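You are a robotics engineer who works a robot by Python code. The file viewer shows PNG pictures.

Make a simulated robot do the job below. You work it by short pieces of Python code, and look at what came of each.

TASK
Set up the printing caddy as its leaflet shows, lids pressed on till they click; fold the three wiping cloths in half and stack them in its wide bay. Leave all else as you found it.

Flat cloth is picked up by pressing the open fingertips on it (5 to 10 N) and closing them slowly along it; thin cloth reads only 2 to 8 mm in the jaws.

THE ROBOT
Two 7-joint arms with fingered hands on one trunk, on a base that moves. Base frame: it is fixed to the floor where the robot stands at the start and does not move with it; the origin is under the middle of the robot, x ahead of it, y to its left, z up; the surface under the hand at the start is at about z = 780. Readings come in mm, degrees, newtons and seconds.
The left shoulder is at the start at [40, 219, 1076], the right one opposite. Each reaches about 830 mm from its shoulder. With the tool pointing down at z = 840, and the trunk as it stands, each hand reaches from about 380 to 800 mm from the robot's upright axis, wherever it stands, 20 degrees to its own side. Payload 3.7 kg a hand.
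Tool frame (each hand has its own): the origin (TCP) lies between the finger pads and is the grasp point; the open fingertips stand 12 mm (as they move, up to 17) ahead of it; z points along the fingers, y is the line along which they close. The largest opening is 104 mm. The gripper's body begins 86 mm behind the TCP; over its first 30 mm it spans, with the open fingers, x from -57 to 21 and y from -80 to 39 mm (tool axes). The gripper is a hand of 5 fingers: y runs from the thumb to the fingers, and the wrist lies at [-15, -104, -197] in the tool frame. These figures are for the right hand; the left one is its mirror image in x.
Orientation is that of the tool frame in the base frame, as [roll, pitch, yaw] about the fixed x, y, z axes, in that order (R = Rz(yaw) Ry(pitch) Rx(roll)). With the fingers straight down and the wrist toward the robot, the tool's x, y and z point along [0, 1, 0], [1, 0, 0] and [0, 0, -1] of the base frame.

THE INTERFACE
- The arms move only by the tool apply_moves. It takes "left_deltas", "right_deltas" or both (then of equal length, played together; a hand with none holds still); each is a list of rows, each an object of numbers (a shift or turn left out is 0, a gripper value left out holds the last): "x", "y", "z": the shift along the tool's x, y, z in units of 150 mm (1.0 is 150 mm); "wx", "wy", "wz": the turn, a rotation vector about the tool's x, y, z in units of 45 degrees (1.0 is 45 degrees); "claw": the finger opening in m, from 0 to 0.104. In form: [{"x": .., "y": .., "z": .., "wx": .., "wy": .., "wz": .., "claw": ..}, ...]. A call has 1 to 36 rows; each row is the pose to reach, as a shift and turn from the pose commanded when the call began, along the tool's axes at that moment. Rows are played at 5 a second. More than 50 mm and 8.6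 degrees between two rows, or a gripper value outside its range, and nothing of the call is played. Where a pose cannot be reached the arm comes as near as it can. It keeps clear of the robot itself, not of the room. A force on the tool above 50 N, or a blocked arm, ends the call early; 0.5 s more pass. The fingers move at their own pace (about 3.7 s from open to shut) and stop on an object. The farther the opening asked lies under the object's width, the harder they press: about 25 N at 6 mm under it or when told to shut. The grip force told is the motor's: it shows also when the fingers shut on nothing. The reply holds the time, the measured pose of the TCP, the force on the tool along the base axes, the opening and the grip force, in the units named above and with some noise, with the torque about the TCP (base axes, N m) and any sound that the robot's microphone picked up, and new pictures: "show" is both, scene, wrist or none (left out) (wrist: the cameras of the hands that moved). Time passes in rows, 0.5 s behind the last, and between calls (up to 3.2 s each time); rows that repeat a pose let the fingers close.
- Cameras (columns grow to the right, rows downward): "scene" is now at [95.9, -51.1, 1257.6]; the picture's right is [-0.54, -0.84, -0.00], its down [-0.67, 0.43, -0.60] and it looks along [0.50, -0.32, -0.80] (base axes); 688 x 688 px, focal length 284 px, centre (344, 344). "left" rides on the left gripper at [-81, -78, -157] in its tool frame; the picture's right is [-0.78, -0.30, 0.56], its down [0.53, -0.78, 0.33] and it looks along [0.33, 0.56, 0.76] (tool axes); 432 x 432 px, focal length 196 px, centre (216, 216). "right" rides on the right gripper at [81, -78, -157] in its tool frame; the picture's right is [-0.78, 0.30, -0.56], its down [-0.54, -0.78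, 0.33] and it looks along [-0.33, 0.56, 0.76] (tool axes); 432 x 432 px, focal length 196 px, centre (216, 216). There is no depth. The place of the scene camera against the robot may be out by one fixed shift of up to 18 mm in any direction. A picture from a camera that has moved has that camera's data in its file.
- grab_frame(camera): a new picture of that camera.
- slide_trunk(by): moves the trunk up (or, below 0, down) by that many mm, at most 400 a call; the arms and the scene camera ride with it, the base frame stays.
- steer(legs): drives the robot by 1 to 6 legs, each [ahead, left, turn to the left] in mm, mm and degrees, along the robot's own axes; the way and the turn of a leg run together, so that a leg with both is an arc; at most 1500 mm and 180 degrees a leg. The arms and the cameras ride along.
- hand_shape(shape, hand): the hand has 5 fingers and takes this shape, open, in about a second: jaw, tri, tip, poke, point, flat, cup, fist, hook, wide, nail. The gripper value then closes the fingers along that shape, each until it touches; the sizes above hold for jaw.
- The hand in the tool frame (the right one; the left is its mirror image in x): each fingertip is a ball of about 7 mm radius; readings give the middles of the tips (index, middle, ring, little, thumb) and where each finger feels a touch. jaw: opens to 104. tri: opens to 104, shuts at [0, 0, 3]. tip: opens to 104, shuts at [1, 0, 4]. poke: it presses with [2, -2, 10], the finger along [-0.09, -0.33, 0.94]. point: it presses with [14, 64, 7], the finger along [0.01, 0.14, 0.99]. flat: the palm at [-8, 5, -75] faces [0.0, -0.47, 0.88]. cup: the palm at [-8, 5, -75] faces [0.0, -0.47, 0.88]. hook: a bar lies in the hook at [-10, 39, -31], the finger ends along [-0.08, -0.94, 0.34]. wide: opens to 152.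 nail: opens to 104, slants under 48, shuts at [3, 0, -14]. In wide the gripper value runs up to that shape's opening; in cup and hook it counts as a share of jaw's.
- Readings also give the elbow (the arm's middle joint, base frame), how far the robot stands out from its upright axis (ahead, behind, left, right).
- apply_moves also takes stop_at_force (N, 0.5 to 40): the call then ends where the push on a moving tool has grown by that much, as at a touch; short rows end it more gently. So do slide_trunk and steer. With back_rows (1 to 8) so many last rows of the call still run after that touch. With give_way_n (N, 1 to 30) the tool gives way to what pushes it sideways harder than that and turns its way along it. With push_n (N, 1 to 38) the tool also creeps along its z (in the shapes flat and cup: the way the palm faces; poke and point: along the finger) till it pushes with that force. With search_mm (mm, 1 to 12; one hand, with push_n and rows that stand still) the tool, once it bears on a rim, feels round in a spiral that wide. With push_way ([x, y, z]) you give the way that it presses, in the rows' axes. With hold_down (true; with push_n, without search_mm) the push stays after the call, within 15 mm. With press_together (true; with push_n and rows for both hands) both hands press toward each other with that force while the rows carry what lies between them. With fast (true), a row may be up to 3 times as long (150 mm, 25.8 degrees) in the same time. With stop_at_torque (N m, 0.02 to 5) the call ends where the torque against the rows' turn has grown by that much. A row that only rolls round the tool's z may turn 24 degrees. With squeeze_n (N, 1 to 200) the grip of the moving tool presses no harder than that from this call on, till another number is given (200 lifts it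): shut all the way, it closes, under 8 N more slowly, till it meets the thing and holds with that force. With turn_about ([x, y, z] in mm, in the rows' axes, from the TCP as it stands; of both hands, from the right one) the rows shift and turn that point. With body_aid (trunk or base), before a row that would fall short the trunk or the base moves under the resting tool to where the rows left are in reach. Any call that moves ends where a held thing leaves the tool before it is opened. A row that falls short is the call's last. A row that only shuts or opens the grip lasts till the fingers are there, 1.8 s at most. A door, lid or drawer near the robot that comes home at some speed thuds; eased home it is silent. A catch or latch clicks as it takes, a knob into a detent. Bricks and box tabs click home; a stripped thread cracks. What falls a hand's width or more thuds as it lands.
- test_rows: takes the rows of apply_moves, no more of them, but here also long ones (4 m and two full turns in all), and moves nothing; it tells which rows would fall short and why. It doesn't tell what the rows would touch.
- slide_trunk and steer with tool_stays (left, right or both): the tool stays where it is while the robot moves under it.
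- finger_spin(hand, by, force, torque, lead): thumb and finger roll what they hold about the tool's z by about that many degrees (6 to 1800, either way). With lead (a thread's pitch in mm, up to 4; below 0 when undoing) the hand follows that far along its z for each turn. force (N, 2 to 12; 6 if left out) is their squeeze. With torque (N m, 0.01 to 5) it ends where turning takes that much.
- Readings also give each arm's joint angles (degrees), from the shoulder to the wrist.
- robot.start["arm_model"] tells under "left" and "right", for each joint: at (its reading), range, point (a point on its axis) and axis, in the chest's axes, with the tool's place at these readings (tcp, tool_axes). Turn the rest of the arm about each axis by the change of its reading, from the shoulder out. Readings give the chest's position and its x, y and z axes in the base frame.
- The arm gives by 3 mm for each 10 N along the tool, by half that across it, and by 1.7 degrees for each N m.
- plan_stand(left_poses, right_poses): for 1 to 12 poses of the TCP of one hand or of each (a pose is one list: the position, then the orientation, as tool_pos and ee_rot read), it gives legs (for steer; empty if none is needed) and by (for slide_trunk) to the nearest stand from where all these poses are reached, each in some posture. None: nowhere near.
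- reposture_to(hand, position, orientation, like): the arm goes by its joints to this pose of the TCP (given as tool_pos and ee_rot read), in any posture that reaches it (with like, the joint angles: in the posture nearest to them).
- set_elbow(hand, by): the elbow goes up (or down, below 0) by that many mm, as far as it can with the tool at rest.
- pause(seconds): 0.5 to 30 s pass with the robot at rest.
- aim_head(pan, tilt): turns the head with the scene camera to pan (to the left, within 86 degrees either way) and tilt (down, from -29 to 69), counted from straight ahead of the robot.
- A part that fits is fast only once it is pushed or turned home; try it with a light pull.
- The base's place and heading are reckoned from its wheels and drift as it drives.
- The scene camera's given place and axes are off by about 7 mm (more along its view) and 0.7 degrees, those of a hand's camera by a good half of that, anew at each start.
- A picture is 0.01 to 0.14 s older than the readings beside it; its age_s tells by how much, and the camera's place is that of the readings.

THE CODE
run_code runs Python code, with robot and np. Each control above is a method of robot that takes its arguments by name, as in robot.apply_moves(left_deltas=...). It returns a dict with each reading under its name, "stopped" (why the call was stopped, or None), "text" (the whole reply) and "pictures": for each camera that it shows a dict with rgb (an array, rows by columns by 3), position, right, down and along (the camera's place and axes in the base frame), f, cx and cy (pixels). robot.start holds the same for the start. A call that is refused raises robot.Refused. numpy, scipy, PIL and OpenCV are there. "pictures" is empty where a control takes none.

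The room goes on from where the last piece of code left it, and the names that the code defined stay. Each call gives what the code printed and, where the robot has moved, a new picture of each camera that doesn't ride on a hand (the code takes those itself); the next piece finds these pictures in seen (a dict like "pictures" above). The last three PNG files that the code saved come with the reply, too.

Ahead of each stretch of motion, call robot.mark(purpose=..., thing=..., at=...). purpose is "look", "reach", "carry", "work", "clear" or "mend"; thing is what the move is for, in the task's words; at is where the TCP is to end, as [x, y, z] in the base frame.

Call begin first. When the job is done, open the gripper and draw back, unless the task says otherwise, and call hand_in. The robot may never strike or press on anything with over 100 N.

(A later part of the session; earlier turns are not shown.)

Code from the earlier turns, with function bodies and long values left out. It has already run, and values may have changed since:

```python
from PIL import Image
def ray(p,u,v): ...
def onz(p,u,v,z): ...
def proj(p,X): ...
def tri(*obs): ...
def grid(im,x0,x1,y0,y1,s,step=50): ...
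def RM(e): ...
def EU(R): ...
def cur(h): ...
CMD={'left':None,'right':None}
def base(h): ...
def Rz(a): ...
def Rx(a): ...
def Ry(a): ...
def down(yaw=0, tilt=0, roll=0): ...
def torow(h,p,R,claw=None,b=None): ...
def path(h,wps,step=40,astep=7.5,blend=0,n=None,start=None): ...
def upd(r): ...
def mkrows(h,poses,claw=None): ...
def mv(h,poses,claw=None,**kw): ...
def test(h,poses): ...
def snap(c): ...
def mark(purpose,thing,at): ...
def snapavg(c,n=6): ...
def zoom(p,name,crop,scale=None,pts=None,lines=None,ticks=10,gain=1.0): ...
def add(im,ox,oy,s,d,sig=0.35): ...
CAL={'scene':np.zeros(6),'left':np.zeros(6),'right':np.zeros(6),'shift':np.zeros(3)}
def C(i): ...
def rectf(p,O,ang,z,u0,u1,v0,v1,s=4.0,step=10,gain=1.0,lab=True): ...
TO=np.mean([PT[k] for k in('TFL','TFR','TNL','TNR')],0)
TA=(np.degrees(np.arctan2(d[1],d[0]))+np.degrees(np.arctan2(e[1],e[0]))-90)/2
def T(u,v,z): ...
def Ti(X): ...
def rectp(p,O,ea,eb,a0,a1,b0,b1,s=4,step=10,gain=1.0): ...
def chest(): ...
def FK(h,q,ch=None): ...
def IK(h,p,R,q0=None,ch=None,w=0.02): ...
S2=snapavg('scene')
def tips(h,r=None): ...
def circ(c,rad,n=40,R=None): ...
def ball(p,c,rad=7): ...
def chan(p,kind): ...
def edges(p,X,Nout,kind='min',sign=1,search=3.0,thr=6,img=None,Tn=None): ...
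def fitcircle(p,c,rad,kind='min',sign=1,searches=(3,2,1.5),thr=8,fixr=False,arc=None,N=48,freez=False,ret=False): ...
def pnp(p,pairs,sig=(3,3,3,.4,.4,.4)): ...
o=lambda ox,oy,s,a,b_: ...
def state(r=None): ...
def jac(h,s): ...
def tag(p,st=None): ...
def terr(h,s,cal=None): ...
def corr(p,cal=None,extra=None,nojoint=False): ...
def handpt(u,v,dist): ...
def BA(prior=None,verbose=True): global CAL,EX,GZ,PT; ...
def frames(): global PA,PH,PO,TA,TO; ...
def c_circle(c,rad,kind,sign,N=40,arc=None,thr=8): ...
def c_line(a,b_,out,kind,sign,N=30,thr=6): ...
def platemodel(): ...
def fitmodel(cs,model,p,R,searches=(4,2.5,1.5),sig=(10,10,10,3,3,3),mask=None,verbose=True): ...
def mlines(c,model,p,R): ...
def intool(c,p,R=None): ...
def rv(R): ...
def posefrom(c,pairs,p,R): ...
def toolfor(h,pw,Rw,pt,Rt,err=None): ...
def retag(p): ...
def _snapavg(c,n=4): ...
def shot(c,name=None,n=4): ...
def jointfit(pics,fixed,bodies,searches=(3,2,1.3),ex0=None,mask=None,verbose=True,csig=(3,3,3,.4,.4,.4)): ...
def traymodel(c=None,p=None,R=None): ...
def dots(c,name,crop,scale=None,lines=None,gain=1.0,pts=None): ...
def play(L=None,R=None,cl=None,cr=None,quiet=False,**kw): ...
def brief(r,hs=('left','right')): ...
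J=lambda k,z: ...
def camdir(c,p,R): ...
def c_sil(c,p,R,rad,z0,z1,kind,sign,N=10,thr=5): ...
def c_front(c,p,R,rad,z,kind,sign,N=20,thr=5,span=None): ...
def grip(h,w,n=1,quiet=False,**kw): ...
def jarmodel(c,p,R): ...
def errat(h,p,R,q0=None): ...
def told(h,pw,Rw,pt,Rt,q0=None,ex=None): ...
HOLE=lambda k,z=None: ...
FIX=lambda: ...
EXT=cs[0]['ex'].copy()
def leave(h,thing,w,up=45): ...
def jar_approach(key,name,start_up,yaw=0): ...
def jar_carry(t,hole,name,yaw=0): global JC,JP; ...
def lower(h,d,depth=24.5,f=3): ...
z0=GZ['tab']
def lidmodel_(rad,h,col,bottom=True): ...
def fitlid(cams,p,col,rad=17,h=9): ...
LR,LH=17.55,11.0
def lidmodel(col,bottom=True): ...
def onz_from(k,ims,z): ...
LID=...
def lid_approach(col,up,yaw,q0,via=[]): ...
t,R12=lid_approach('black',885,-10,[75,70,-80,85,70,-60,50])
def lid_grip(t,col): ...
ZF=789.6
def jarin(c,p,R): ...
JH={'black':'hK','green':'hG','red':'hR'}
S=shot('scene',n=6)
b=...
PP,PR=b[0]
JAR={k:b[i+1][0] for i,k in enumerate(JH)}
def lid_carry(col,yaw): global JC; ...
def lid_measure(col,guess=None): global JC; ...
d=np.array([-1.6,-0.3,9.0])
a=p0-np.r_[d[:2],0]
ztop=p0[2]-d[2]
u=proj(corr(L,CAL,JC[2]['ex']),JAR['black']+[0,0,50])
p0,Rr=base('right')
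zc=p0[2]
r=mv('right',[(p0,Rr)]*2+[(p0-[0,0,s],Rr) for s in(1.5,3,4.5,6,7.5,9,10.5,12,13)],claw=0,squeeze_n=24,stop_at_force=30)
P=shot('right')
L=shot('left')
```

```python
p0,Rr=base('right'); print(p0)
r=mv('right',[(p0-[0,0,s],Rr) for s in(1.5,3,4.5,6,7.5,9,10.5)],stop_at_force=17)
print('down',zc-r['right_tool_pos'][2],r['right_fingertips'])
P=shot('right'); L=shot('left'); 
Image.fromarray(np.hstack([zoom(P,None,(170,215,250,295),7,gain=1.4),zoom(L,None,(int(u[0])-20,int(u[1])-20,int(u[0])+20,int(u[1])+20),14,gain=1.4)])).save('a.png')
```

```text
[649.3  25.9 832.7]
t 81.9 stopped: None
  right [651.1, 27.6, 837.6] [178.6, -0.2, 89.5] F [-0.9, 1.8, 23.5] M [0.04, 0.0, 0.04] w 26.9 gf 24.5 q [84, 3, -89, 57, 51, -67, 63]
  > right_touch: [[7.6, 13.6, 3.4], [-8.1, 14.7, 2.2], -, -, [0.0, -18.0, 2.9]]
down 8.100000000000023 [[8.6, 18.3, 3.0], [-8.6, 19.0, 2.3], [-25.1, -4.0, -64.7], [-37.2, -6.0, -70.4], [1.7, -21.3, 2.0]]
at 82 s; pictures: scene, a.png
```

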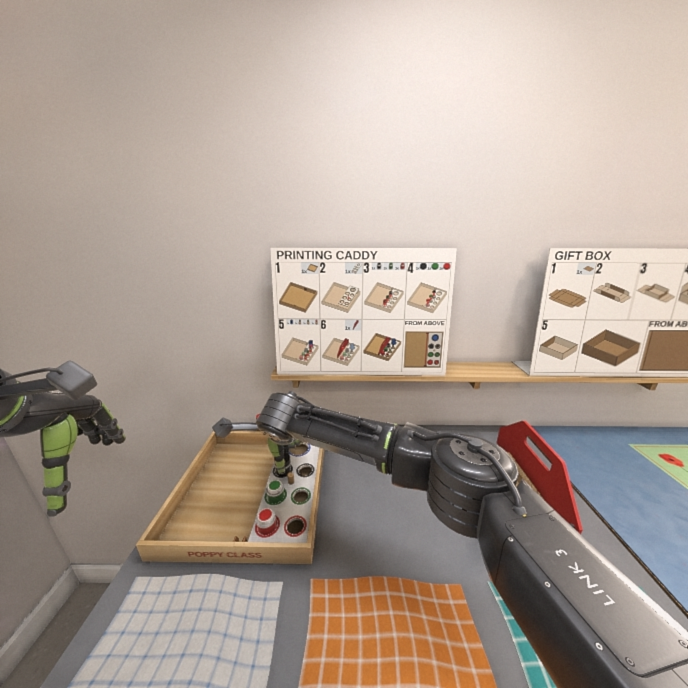

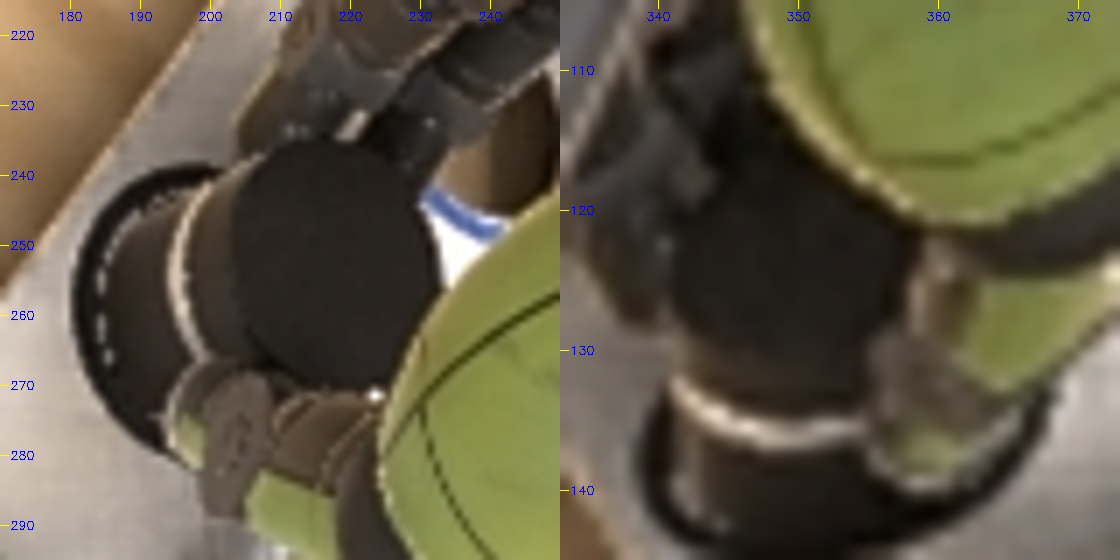

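```python
print(r['text'][-700:])
p0,Rr=base('right')
top=np.array([649.3,25.9,845.7])
mark('work','black lid',top+[0,0,8])
r=mv('right',[(top-[0,0,13],Rr),(top-[0,0,5.5],Rr)],quiet=True)
r=grip('right',42,quiet=True)
print(r['right_wrist_force'],r['right_gripper_width'])
r=mv('right',[(top+[0,0,8],Rr),(top+[0,0,20],Rr)],quiet=True)
r=grip('right',0,squeeze_n=15); print(r['right_fingertips'])
P=shot('right'); L=shot('left'); S=shot('scene')
cs,(lp2,jp)=jointfit([P,S,L],FIX(),[(lidmodel('black'),JAR['black']+[0,0,47],np.eye(3),(2,2,2,2,2,.1)),(jarin,JAR['black'],np.eye(3),(1,1,.3,.1,.1,.1))],searches=(2,1.3),ex0=[JC[0]['ex'],JC[1]['ex'],JC[2]['ex']])
print('lid-jar',lp2[0]-jp[0],lp2[1][:,2].round(3).tolist(),'lid top in tool',intool(cs[0],lp2[0]+[0,0,LH]))
Image.fromarray(np.hstack([zoom(P,None,(160,215,240,295),7,gain=1.4),zoom(L,None,(int(u[0])-20,int(u[1])-20,int(u[0])+20,int(u[1])+20),14,gain=1.4)])).save('a.png')
```

```text
ht_gripper_width: 26.9
right_grasp_force: 24.5
right_shape: tri
right_fingertips: [[8.6, 18.3, 3.0], [-8.6, 19.0, 2.3], [-25.1, -4.0, -64.7], [-37.2, -6.0, -70.4], [1.7, -21.3, 2.0]]
right_touch: [[7.6, 13.6, 3.4], [-8.1, 14.7, 2.2], -, -, [0.0, -18.0, 2.9]]
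right_joint angles: [84.3, 3.0, -88.6, 57.4, 51.4, -67.1, 62.6]
right_elbow: [355.8, -216.0, 1045.2]
right joints allow a turn about the tool's z of: [40.0, -70.0]
trunk travel left (down, up): [-313.0, 158.0]
robot x, y, heading: [-0.7, -0.7, -0.1]
stands out: [710.0, 390.0, 560.0, 280.0]
chest position: [-0.9, 1.9, 1075.6]
chest axes: [[1.0, 0.0001, 0.0012], [-0.0001, 1.0, -0.0018], [-0.0012, 0.0018, 1.0]]
head pan, tilt: [-10.0, 21.9]
[0.0, -0.1, -0.3] 43.0
t 87.3 stopped: None
  right [648.3, 23.8, 849.9] [179.5, 0.3, 89.5] F [0.1, -0.2, -0.1] M [0.02, -0.04, 0.01] w 27.8 gf 12.1 q [86, 4, -88, 59, 52, -70, 62]
  > right_mean force: [0.11, -0.13, -0.19]
  > right_touch: [[6.9, 18.3, 3.5], [-6.6, 15.8, 5.2], -, -, [-0.1, -16.8, 3.5]]
[[9.1, 22.2, 4.0], [-9.4, 20.7, 4.2], [-24.7, -7.7, -59.9], [-36.1, -7.3, -65.5], [-0.1, -22.4, 2.4]]
  right/b0 159/165 0.17; right/b1 163/184 0.18; right/b2 32/38 0.23; right/b3 16/21 0.18; scene/b0 368/414 0.22; scene/b1 224/234 0.19; scene/b2 30/37 0.23; scene/b3 14/25 0.31; left/b0 308/324 0.17; left/b1 162/184 0.23; left/b2 32/40 0.21; left/b3 18/24 0.21
  ex right [2.11, 2.59, -0.15, -0.13, 0.17, -0.04]
  ex scene [1.82, 2.4, -0.34, 0.0, 0.01, -0.01]
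  ex left [1.87, 3.91, -2.86, -0.32, -0.2, -0.12]
lid-jar [-0.3 -0.1 47.3] [0.022, 0.021, 1.0] lid top in tool [ 1.8 -0.1  5.2]
at 87 s; pictures: scene, a.png
```

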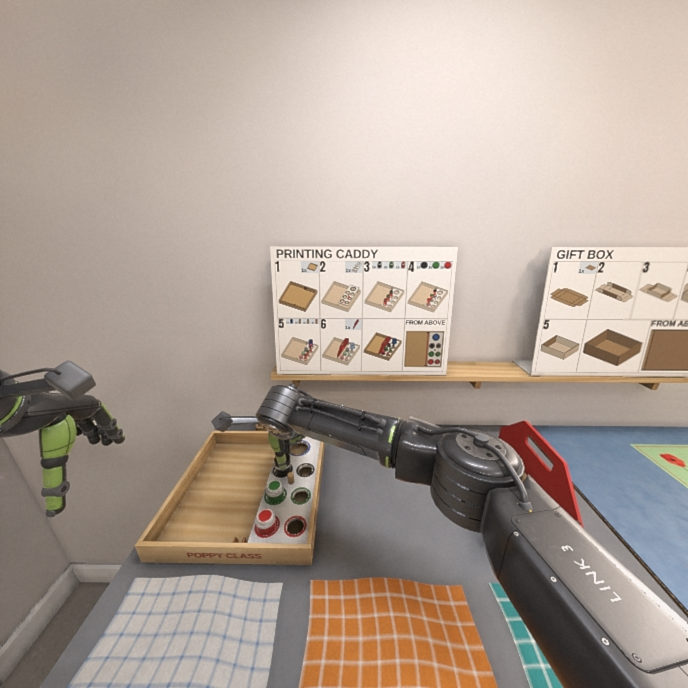

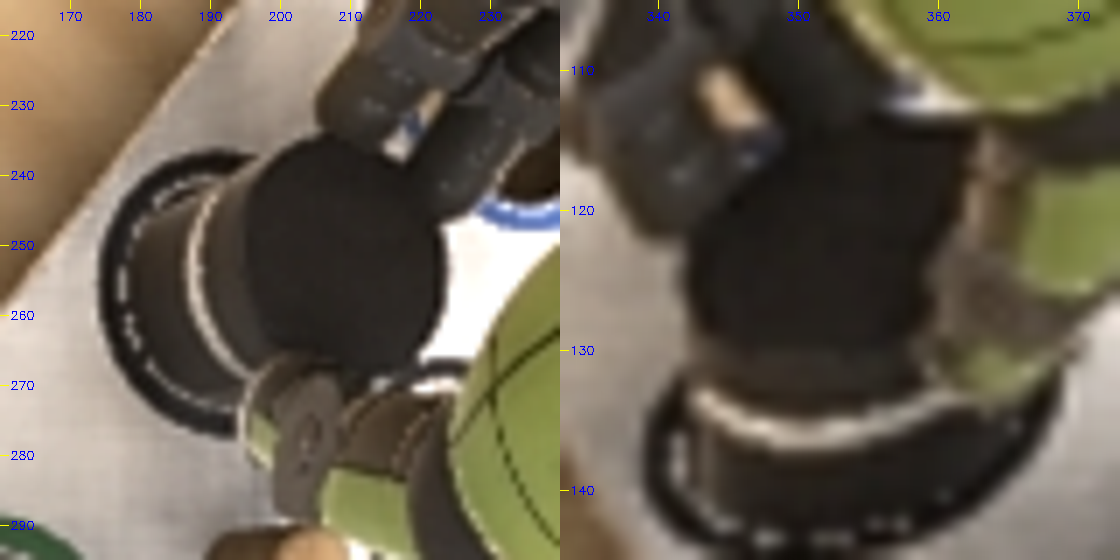

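```python
def play(L=None,R=None,cl=None,cr=None,quiet=False,**kw):
    a={}
    if L is not None and R is not None:
        n=max(len(L),len(R))
        if isinstance(cl,list): cl=cl+[cl[-1]]*(n-len(L))
        if isinstance(cr,list): cr=cr+[cr[-1]]*(n-len(R))
        L=L+[L[-1]]*(n-len(L)); R=R+[R[-1]]*(n-len(R))
    if L is not None: a['left_deltas']=mkrows('left',L,cl)
    if R is not None: a['right_deltas']=mkrows('right',R,cr)
    r=upd(robot.apply_moves(**a,**kw))
    for h,ps in (('left',L),('right',R)):
        if ps is None: continue
        dev=np.linalg.norm(np.array(r[h+'_tool_pos'])-ps[-1][0]); F=np.linalg.norm(r[h+'_wrist_force'])
        da=np.linalg.norm(rv(RM(r[h+'_ee_rot'])@ps[-1][1].T))
        ok=r['stopped'] is None and not any(k in kw for k in('push_n','give_way_n','search_mm')) and ((dev<1.5 and da<0.8) or F>2.5)
        CMD[h]=(np.array(ps[-1][0],float),ps[-1][1]) if ok else None
        if r['stopped'] is None and F<=2.5 and dev>4 and 'push_n' not in kw: print('!! ',h,'ended',round(dev,1),'mm off')
    if not quiet: brief(r,[h for h,ps in (('left',L),('right',R)) if ps is not None])
    else:
        for l in r['text'].split('\n'):
            if any(w in l.lower() for w in('sound','click','thud','short','stopped')): print('  >',l)
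    return r
CMD['right']=None
p0,Rr=base('right')
mark('mend','black lid',p0+[0,1.5,12])
r=grip('right',40,quiet=True)
a=p0+Rr@np.array([1.8,-0.1,0])
r=mv('right',[(a+[0,0,13],Rr)],quiet=True)
assert r['right_tool_pos'][2]>p0[2]+11
r=grip('right',0,squeeze_n=15); print(r['right_fingertips'])
```

```text
t 91.2 stopped: None
  right [648.8, 25.3, 862.5] [179.5, 0.3, 89.5] F [0.1, -0.3, -0.3] M [0.05, -0.02, 0.03] w 0.0 gf 7.0 q [86, 4, -87, 59, 53, -71, 61]
  > right_mean force: [0.21, -0.3, -0.38]
[[9.2, 3.2, 4.9], [-8.7, 3.1, 4.2], [-24.2, -6.6, -56.1], [-37.3, -8.1, -62.1], [0.2, -6.3, 3.2]]
at 91 s; pictures: scene
```

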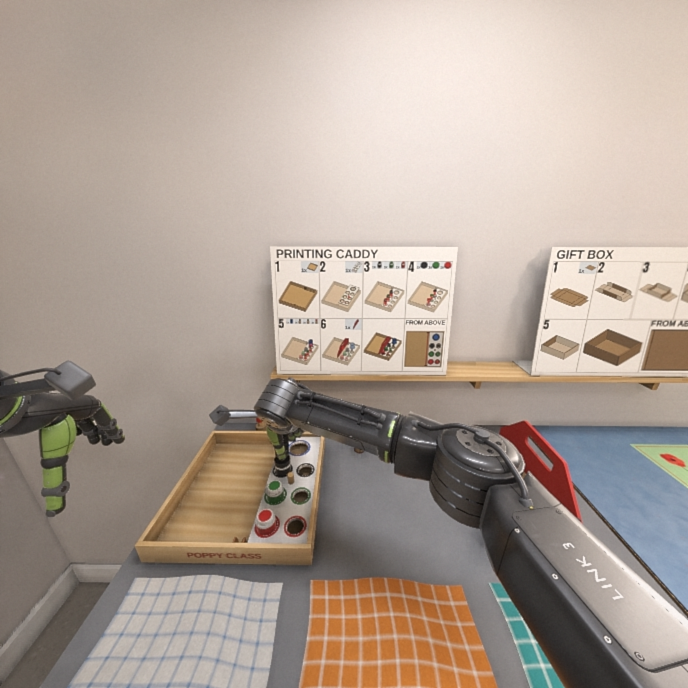

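```python
p0,Rr=base('right'); zc=p0[2]
mark('work','black lid',p0-[0,0,10])
def pressrows(p0,Rr,gap,s0,s1,step=2.5):
    return [(p0-[0.09*max(0,s-gap),0.09*max(0,s-gap),s],Rr) for s in np.arange(s0,s1+0.1,step)]
r=mv('right',pressrows(p0,Rr,6.5,5,35),stop_at_force=36)
print('down',zc-r['right_tool_pos'][2],r['right_fingertips'])
P=shot('right'); L=shot('left'); 
Image.fromarray(np.hstack([zoom(P,None,(160,215,240,295),7,gain=1.4),zoom(L,None,(int(u[0])-20,int(u[1])-20,int(u[0])+20,int(u[1])+20),14,gain=1.4)])).save('a.png')
```

```text
t 94.2 stopped: stopped in row 12 (right hand): the force on the tool changed by as much as was asked; the commanded pose now lies on the row's line, as far along as the tool got
  right [649.8, 26.3, 857.8] [178.9, -0.1, 89.8] F [1.3, 0.7, 4.9] M [0.04, -0.01, 0.02] w 0.0 gf 14.8 q [85, 4, -86, 59, 51, -70, 61]
  > heard: snap
down 5.089702623515791 [[7.9, 1.8, 4.3], [-7.3, 2.1, 2.5], [-25.2, -5.3, -67.0], [-37.2, -5.1, -71.1], [0.7, -4.6, 2.3]]
at 94 s; pictures: scene, a.png
```

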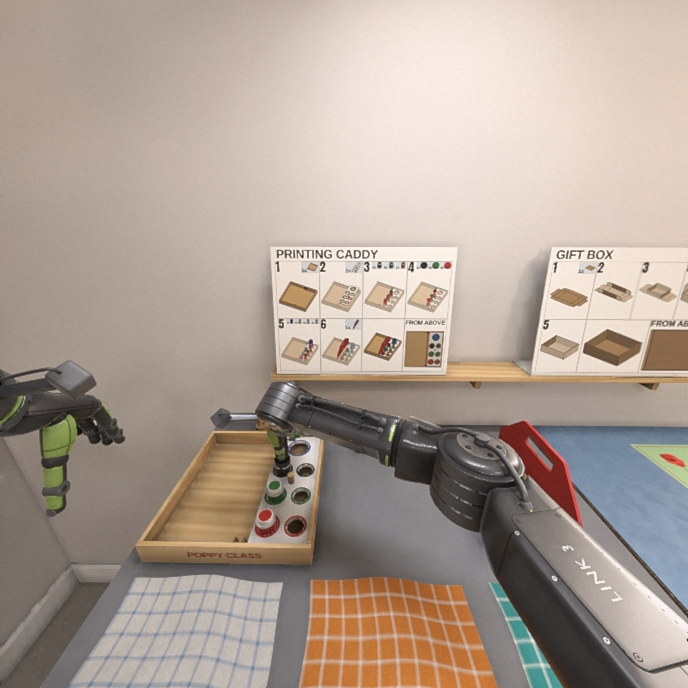

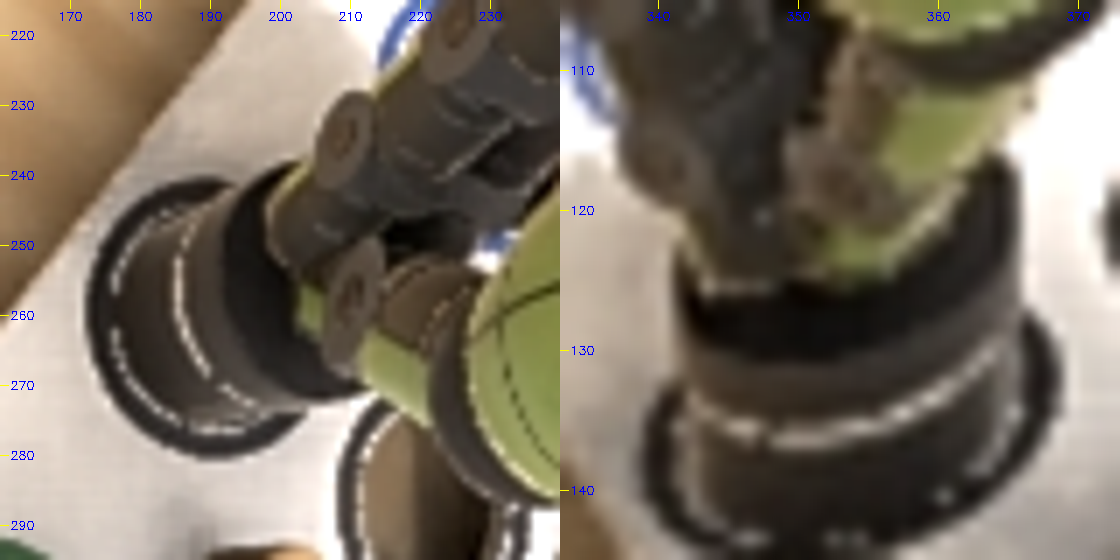

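```python
def lid_approach(col,up,yaw,q0,via=[]):
    p0,Rr=base('right')
    pg,Rg=told('right',LID[col],np.eye(3),np.array([0.8,0,36.]),down(yaw).T,q0,np.array([0,-0.6,-1.7,0,0,0]))
    ps=path('right',[(np.r_[p0[:2],up],Rr)]+via+[(np.r_[pg[:2],up],Rg),(pg+[0,0,2],Rg)],blend=18,step=38)
    mark('reach',col+' lid',pg-[0,0,24])
    r=mv('right',ps,claw=[None]+[54]*(len(ps)-1))
    P=shot('right')
    cs,(jp,)=jointfit([P],[],[(lidmodel(col),LID[col],np.eye(3),(.3,.3,.3,.1,.1,.1))],searches=(5,3,2,1.3),csig=(4,4,1.0,.2,.2,.2),ex0=[np.array([0,-0.6,-1.7,0,0,0])])
    t=intool(cs[0],jp[0]); print('lid in tool',t)
    dots(cs[0],'a.png',(130,190,270,320),5,lines=mlines(cs[0],lidmodel(col)(cs[0],*jp),*jp),gain=1.3)
    return t,P
t,R13=lid_approach('green',890,-10,[77,70,-88,95,67,-47,33])
```

```text
!!  right ended 6.3 mm off
t 97.9 stopped: None
  right [513.7, -440.4, 816.4] [-179.6, 0.6, 79.3] F [0.1, -0.4, 0.0] M [0.04, -0.02, 0.04] w 53.6 gf 0.0 q [77, 76, -86, 98, 61, -53, 42]
  right/b0 57/64 0.19
  ex right [0.69, -0.8, -1.28, 0.04, 0.03, -0.0]
lid in tool [ 4.   6.2 38.7]
a.png origin 130 190 scale 5
at 98 s; pictures: scene, a.png
```

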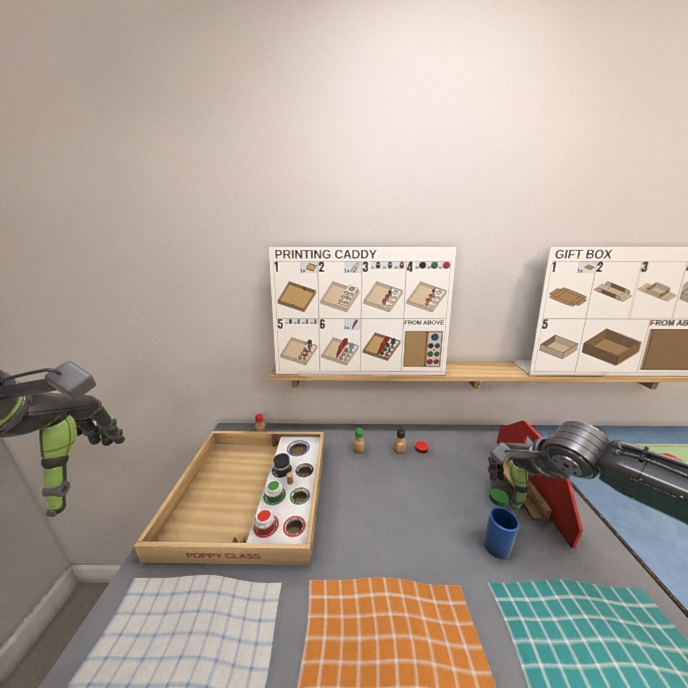

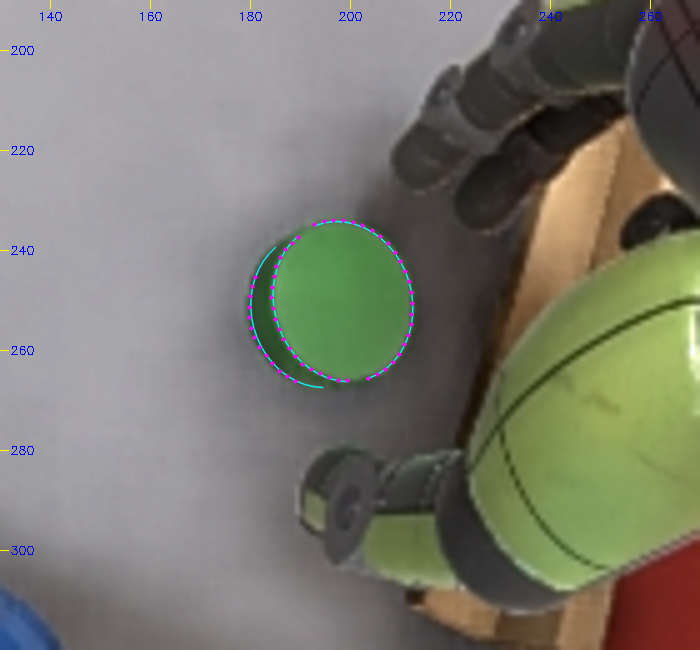

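```python
r=lid_grip(t,'green')
assert r['right_grasp_force']>4 and r['right_gripper_width']>22
d,Rl=lid_carry('green',3)
```

```text
t 100.1 stopped: stopped in row 6 (right hand): the force on the tool changed by as much as was asked; the commanded pose now lies on the row's line, as far along as the tool got
  right [521.0, -438.9, 788.9] [-179.7, 0.7, 79.3] F [0.5, 0.0, 1.2] M [0.04, -0.02, 0.03] w 46.9 gf 0.1 q [74, 74, -87, 95, 59, -50, 44]
  > right_touch: [[12.3, 31.1, 11.9], -, -, -, -]
sank 27.5 exp 27.385064229336916 [[8.4, 29.9, 4.2], [-8.9, 29.9, 3.7], [-25.2, -7.1, -55.3], [-37.0, -9.5, -60.7], [0.6, -31.3, 3.2]]
t 101.8 stopped: None
  right [520.5, -439.0, 789.2] [-179.7, 0.7, 79.3] F [0.1, -0.5, 2.0] M [0.06, -0.03, 0.03] w 28.3 gf 11.7 q [74, 74, -87, 95, 59, -50, 44]
  > right_mean force: [0.73, -0.36, 1.54]
  > right_touch: [[9.5, 17.7, 6.5], [-5.8, 15.9, 4.7], -, -, [1.2, -17.8, 3.4]]
t 105.5 stopped: None
  right [584.1, 39.8, 858.9] [179.6, 0.1, 92.2] F [0.2, -0.3, -0.1] M [0.04, 0.0, 0.03] w 28.2 gf 11.6 q [85, 9, -86, 78, 49, -78, 70]
  > right_touch: [[7.5, 15.6, 4.2], [-5.9, 14.6, 3.0], -, -, [1.2, -18.3, 3.3]]
  right/b0 228/270 0.21; right/b1 132/184 0.28; right/b2 37/43 0.23
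  ex right [2.45, 2.26, -0.66, -0.09, 0.14, 0.01]
lid-jar [0.4 2.5 6.9] [-0.014, 0.012, 1.0] in tool [ 2.6 -1.6 11.8]
  right/b0 225/269 0.20; right/b1 132/183 0.29; right/b2 38/45 0.19; right/b3 17/23 0.10; scene/b0 301/335 0.23; scene/b1 195/207 0.22; scene/b2 22/26 0.22; scene/b3 24/36 0.17; left/b0 305/325 0.17; left/b1 117/133 0.24; left/b2 2/5 0.29; left/b3 7/17 0.16
  ex right [2.44, 2.17, -0.73, -0.06, 0.14, 0.02]
  ex scene [2.05, 3.64, 0.08, -0.07, 0.05, -0.1]
  ex left [1.3, 3.31, -3.11, -0.24, -0.28, 0.01]
lid-jar [1.6 1.2 5.8] [-0.043, 0.025, 0.999] jar moved [-0.5  0.5 -0.2]
at 106 s; pictures: scene, a.png
```

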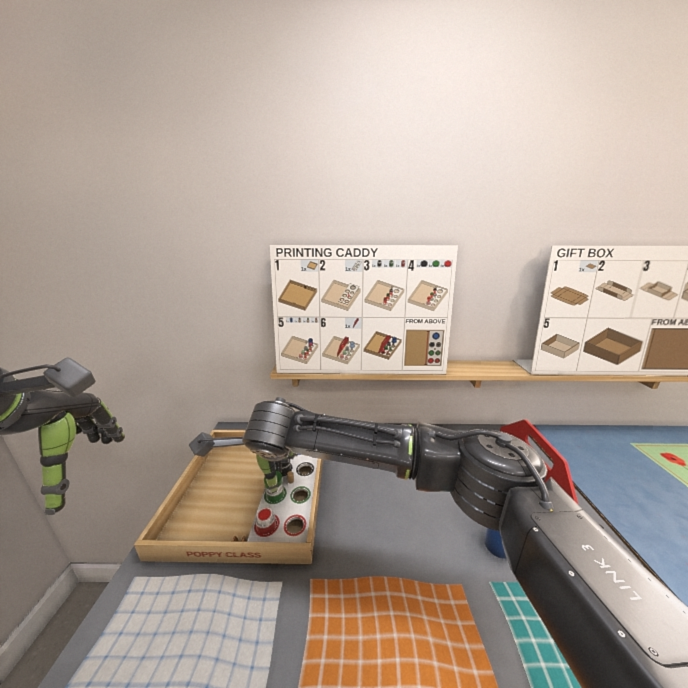

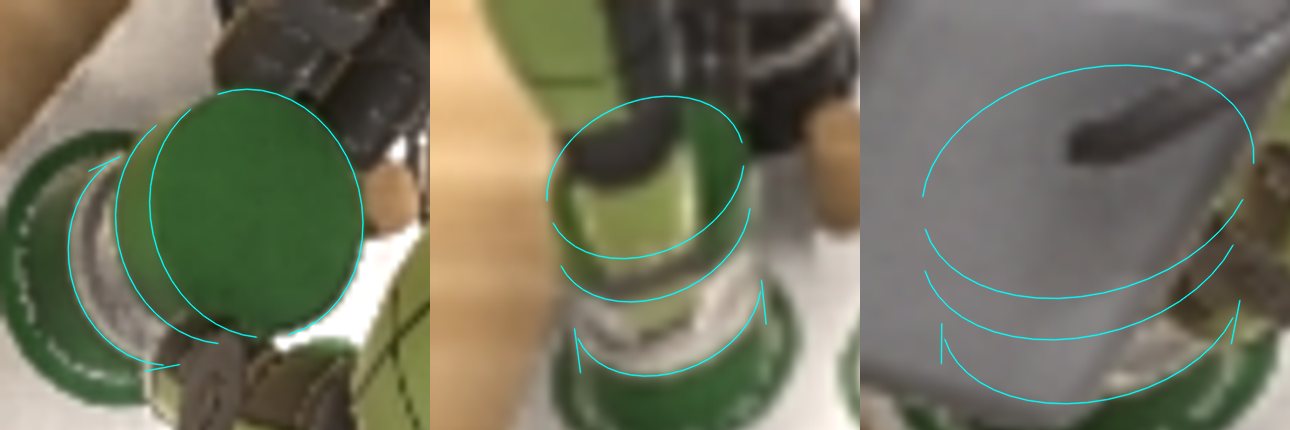

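```python
def lid_set(col,d):
    p0,Rr=base('right'); a=p0-np.r_[d[:2],0]; ztop=p0[2]-d[2]
    mark('carry',col+' lid',a-[0,0,d[2]+6])
    r=mv('right',[(a-[0,0,s],Rr) for s in(d[2]*.35,d[2]*.7,d[2],d[2]+2.5,d[2]+5,d[2]+7,d[2]+9,d[2]+11)],stop_at_force=4)
    dep=ztop-r['right_tool_pos'][2]; print('lid bottom below jar top',dep)
    return dep
def lid_look(col):
    P=shot('right'); L=shot('left'); S=shot('scene'); ims=[]
    for p,c in zip((P,S,L),JC):
        c=corr(p,CAL,c['ex']); u=proj(c,JAR[col]+[0,0,47]); w=36 if c['cam']=='right' else 20
        ims.append(zoom(c,None,(u[0]-w,u[1]-w,u[0]+w,u[1]+w),440/(2*w),gain=1.3,ticks=0)[:430,:430])
    Image.fromarray(np.hstack(ims)).save('a.png')
def lid_ready(col,off):
    p0,Rr=base('right'); mark('work',col+' lid',p0+[0,0,9])
    grip('right',40,quiet=True)
    p0,Rr=base('right'); a=p0+Rr@np.r_[off,0]
    mv('right',[(a+[0,0,17],Rr)],quiet=True)
    r=grip('right',0,squeeze_n=15); assert r['right_gripper_width']<5
dep=lid_set('green',np.array([1.0,1.8,6.4]))
if dep>3.5: lid_ready('green',[2.0,-1.0])
lid_look('green')
```

```text
t 107.7 stopped: stopped in row 8 (right hand): the force on the tool changed by as much as was asked; the commanded pose now lies on the row's line, as far along as the tool got
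  right [582.6, 38.9, 846.4] [179.6, 0.1, 92.2] F [0.4, -0.4, 1.8] M [0.03, 0.01, 0.03] w 29.0 gf 12.4 q [84, 9, -87, 79, 48, -77, 71]
  > right_touch: [[7.7, 15.9, 3.7], [-5.0, 15.6, 2.6], -, -, [0.7, -18.3, 3.0]]
lid bottom below jar top 6.100000000000023
t 111.8 stopped: None
  right [581.8, 40.3, 863.1] [179.5, 0.1, 92.2] F [0.1, -0.3, -0.3] M [0.03, -0.02, 0.03] w 0.0 gf 14.6 q [85, 9, -86, 79, 50, -79, 71]
  > right_mean force: [0.05, -0.34, -0.32]
at 112 s; pictures: scene, a.png
```

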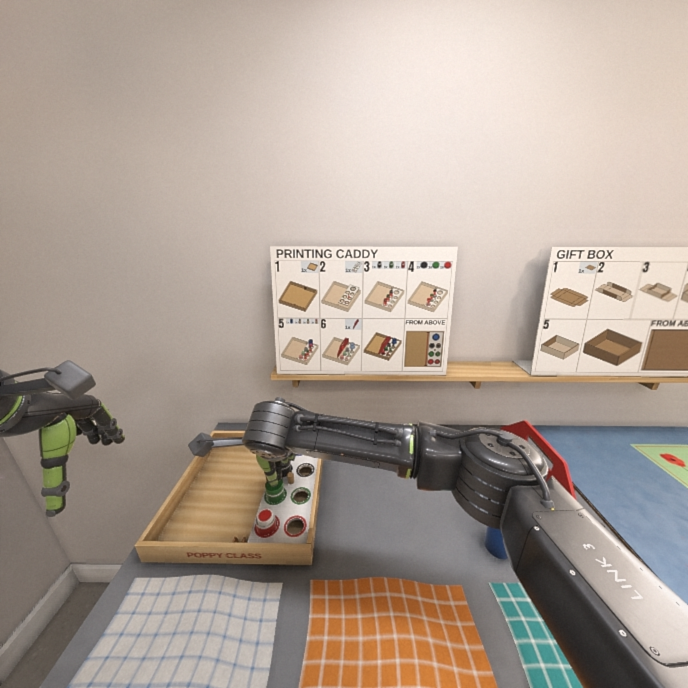

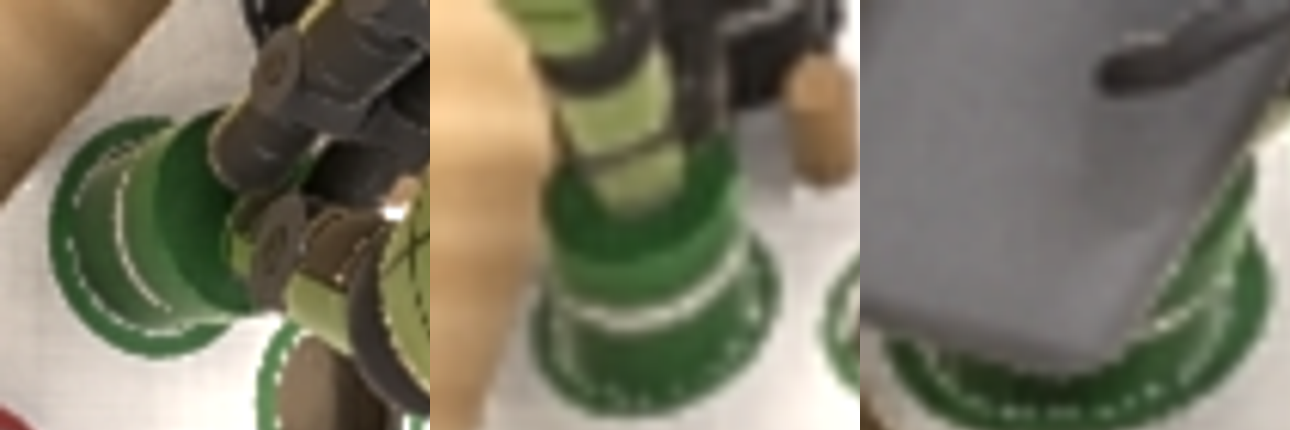

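```python
def lid_press(col):
    p0,Rr=base('right'); mark('work',col+' lid',p0-[0,0,8])
    r=mv('right',pressrows(p0,Rr,5,4,36.5),stop_at_force=36)
    print('down',p0[2]-r['right_tool_pos'][2],r['right_fingertips']); lid_look(col); return r
r=lid_press('green')
```

```text
t 114.8 stopped: stopped in row 12 (right hand): the force on the tool changed by as much as was asked; the commanded pose now lies on the row's line, as far along as the tool got
  right [584.1, 40.4, 857.7] [179.0, -0.4, 92.1] F [1.0, -0.1, 3.4] M [0.08, -0.03, 0.05] w 0.0 gf 15.2 q [84, 9, -85, 79, 48, -78, 71]
  > heard: snap
down 4.887782821061023 [[8.9, 2.2, 2.6], [-10.4, -0.1, 2.6], [-25.3, -4.0, -65.6], [-36.7, -4.7, -70.1], [-0.4, -2.1, 1.0]]
at 115 s; pictures: scene, a.png
```

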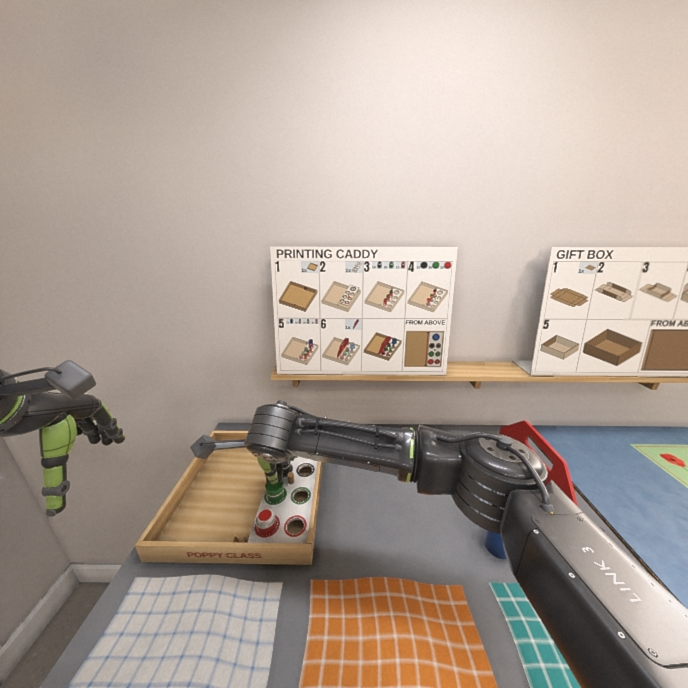

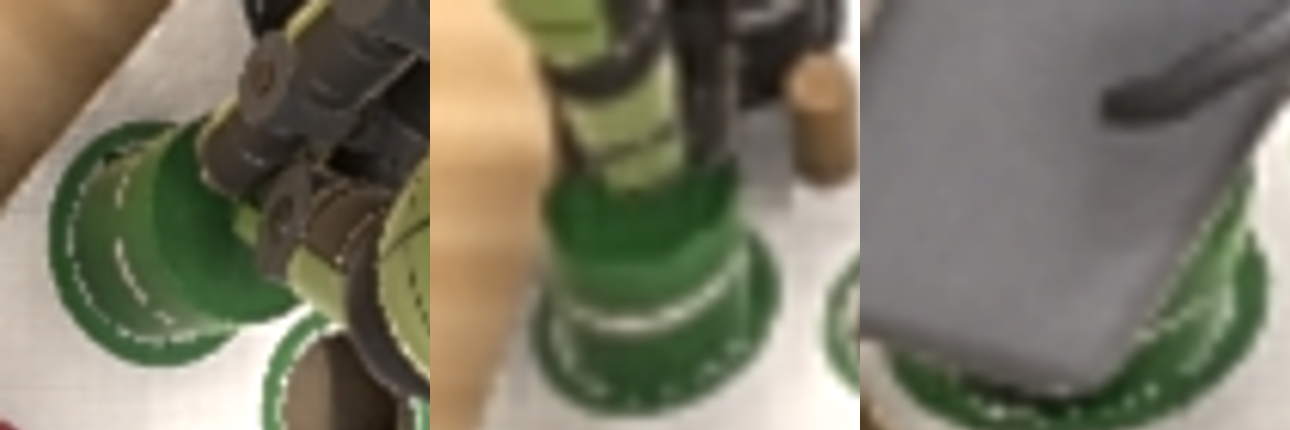

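```python
zoom(C('S1'),'a.png',(260,355,520,400),5)
ims=[zoom(C('R2'),None,(340,70,432,190),6,ticks=10),zoom(C('L1'),None,(250,0,342,120),6)]
Image.fromarray(np.hstack(ims)).save('b.png')
```

```text
a.png origin 260 355 scale 5
at 115 s; pictures: a.png, b.png
```

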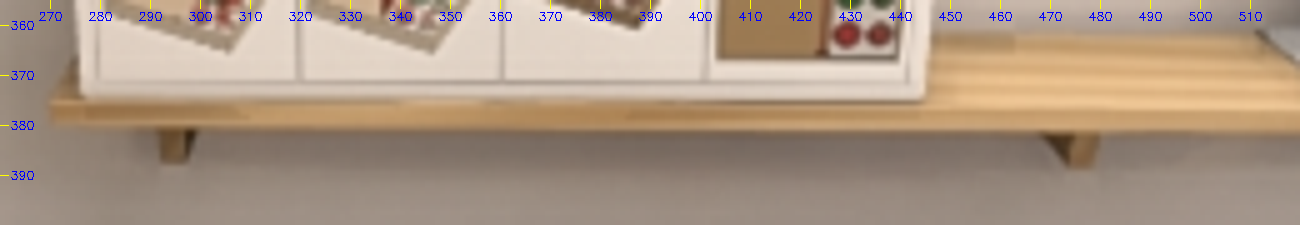

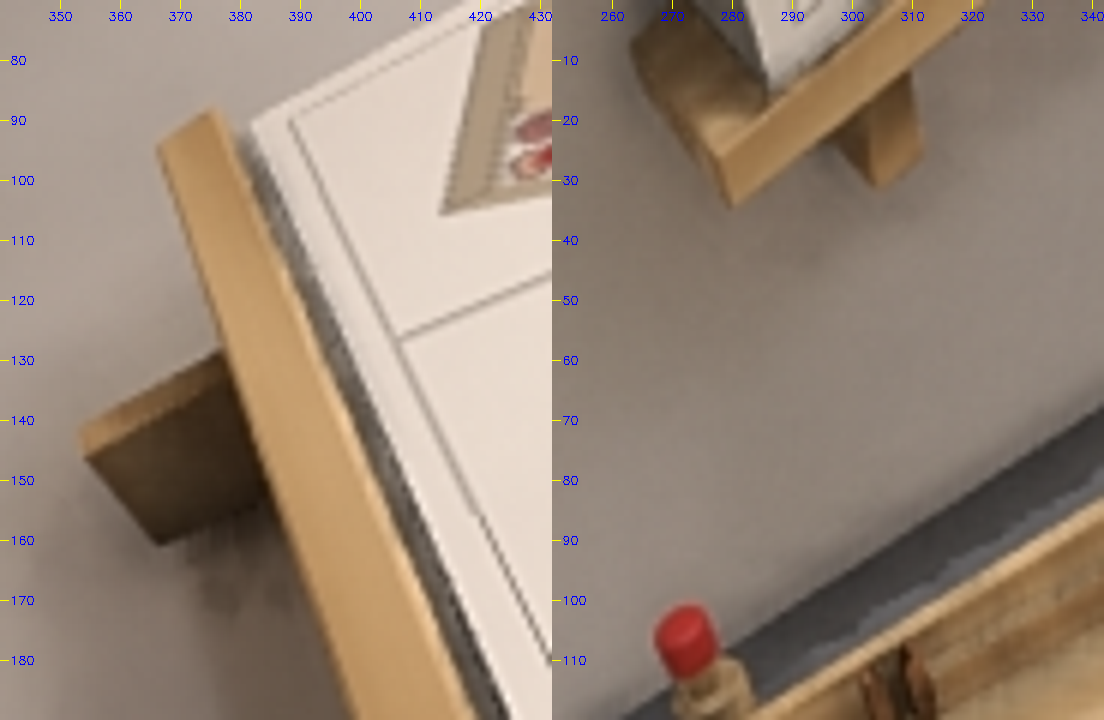

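```python
for nm,ob in dict(ledgeTop=[(C('S1'),270,375.2),(C('R2'),375.3,88),(C('L1'),277,24)],ledgeBot=[(C('S1'),270.7,379.7),(C('R2'),365.8,94.3),(C('L1'),280,34.5)],
   brL=[(C('S1'),292.3,387.5),(C('R2'),353,142),(C('L1'),304.5,31.5)],brR=[(C('S1'),297.4,387.6),(C('R2'),354,146),(C('L1'),311.7,25.5)]).items():
    X,res=tri(*ob); print(nm,X,Ti(X),res)
def onu(c,uu,vv,U):
    o_,d_=ray(c,uu,vv); a=Ti(o_); b_=Rz(-TA)@d_; return a+b_*(U-a[0])/b_[0]
c12=corr(R12)
X,res=tri((C('S1'),473.5,388.3),(c12,669/2,205/2)); print('br2',Ti(X),res)
print('bracket back',onu(C('R2'),366.5,161,247))
for k in('sR','sG','sK','cup'): print(k,PT[k],Ti(PT[k]))
print(Ti(LID['red']), Ti(onz(C('S1'),400,424.3,z0)))
```

```text
ledgeTop [785.2  49.1 988.5] [160.7 -21.4 988.5] [0.7 1.5 2.1]
ledgeBot [784.9  49.1 974.5] [160.3 -21.4 974.5] [0.7 1.2 0.5]
brL [817.7  -2.4 928.8] [201.9 -66.2 928.8] [0.9 0.5 0.8]
brR [814.8 -15.4 929.2] [201.3 -79.6 929.2] [0.4 0.4 0.8]
br2 [ 203.2 -556.5  928.1] [0.2 0.2]
bracket back [247.  -79.3 929. ]
sR [827.6  95.2 841.8] [194.1  31.6 841.8]
sG [ 717.8 -167.1  842.3] [ 133.  -246.2  842.3]
sK [ 698.2 -274.3  842. ] [ 132.9 -355.1  842. ]
cup [ 429.1 -363.9  853.4] [-115.9 -491.4  853.4]
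[ 138.8 -415.4  779.5] [ 241.4 -375.   779.5]
at 115 s; pictures: none, as the robot has not moved
```

```python
s=S2['st']['right']; cc=C('R2')
a=rectp(C('S2'),cc['tp']+cc['tR'][:,0]*5,cc['tR'][:,1],-cc['tR'][:,2],-200,100,-30,280,3,20,gain=1.3)
Image.fromarray(a).save('a.png')
```

```text
at 115 s; pictures: a.png
```

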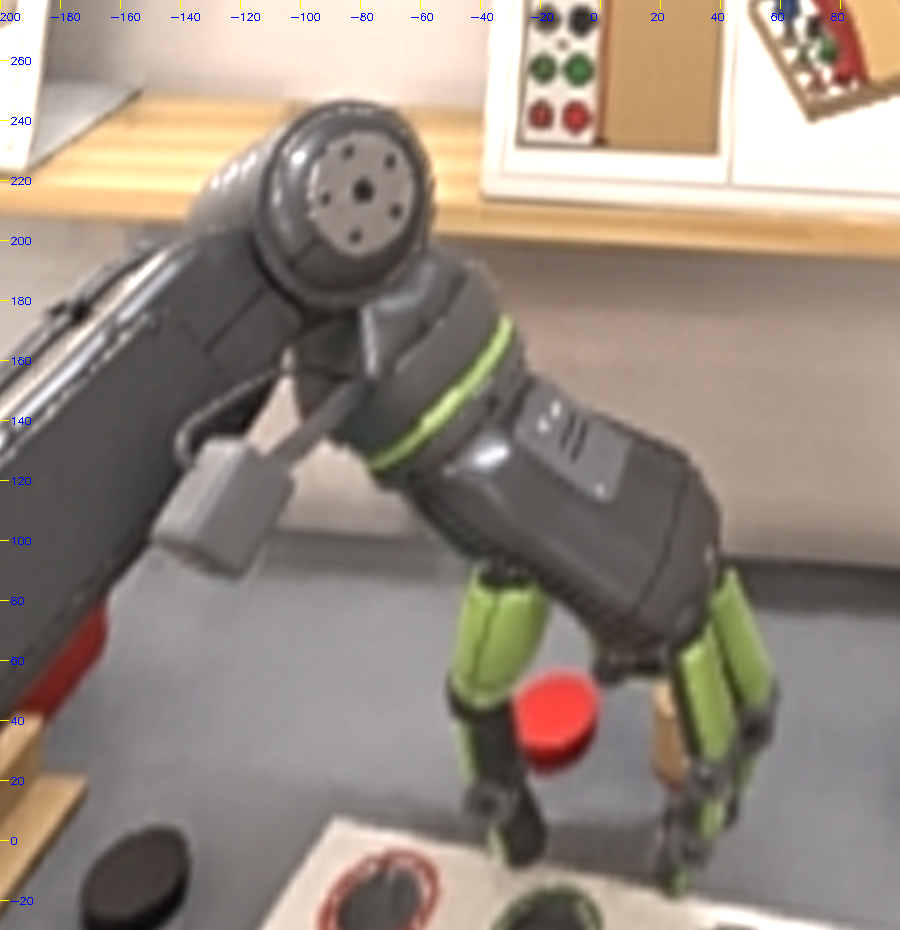

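```python
def lid_approach2(col,yaw,q0,via):
    p0,Rr=base('right')
    pg,Rg=told('right',LID[col],np.eye(3),np.array([0.8,0,37.]),down(yaw).T,q0,np.array([0,-0.6,-1.7,0,0,0]))
    ps=path('right',[(np.r_[p0[:2],888],Rr)]+[(np.array(v,float),Rg) for v in via]+[(pg,Rg)],blend=18,step=38)
    mark('reach',col+' lid',pg-[0,0,26])
    r=mv('right',ps,claw=[None]+[54]*(len(ps)-1))
    P=shot('right')
    cs,(jp,)=jointfit([P],[],[(lidmodel(col),LID[col],np.eye(3),(.3,.3,.3,.1,.1,.1))],searches=(7,5,3,2,1.3),csig=(4,4,1.0,.2,.2,.2),ex0=[np.array([0,-0.6,-1.7,0,0,0])])
    t=intool(cs[0],jp[0]); print('lid in tool',t)
    dots(cs[0],'a.png',(0,60,300,330),3.5,lines=mlines(cs[0],lidmodel(col)(cs[0],*jp),*jp),gain=1.1)
    return t,P
t,R14=lid_approach2('red',-10,[77,40,-88,55,70,-50,30],[(605,-250,885),(645,-335,845),(682,-339,832)])
```

```text
t 118.5 stopped: None
  right [691.3, -338.5, 814.6] [-179.1, 1.2, 79.5] F [0.1, -0.2, -0.1] M [0.02, -0.01, 0.03] w 53.8 gf 0.1 q [79, 37, -80, 54, 61, -57, 33]
  right/b0 57/64 0.20
  ex right [0.28, -1.11, -1.42, 0.0, 0.04, -0.0]
lid in tool [ 3.1  2.6 37.1]
a.png origin 0 60 scale 3.5
at 118 s; pictures: scene, a.png
```

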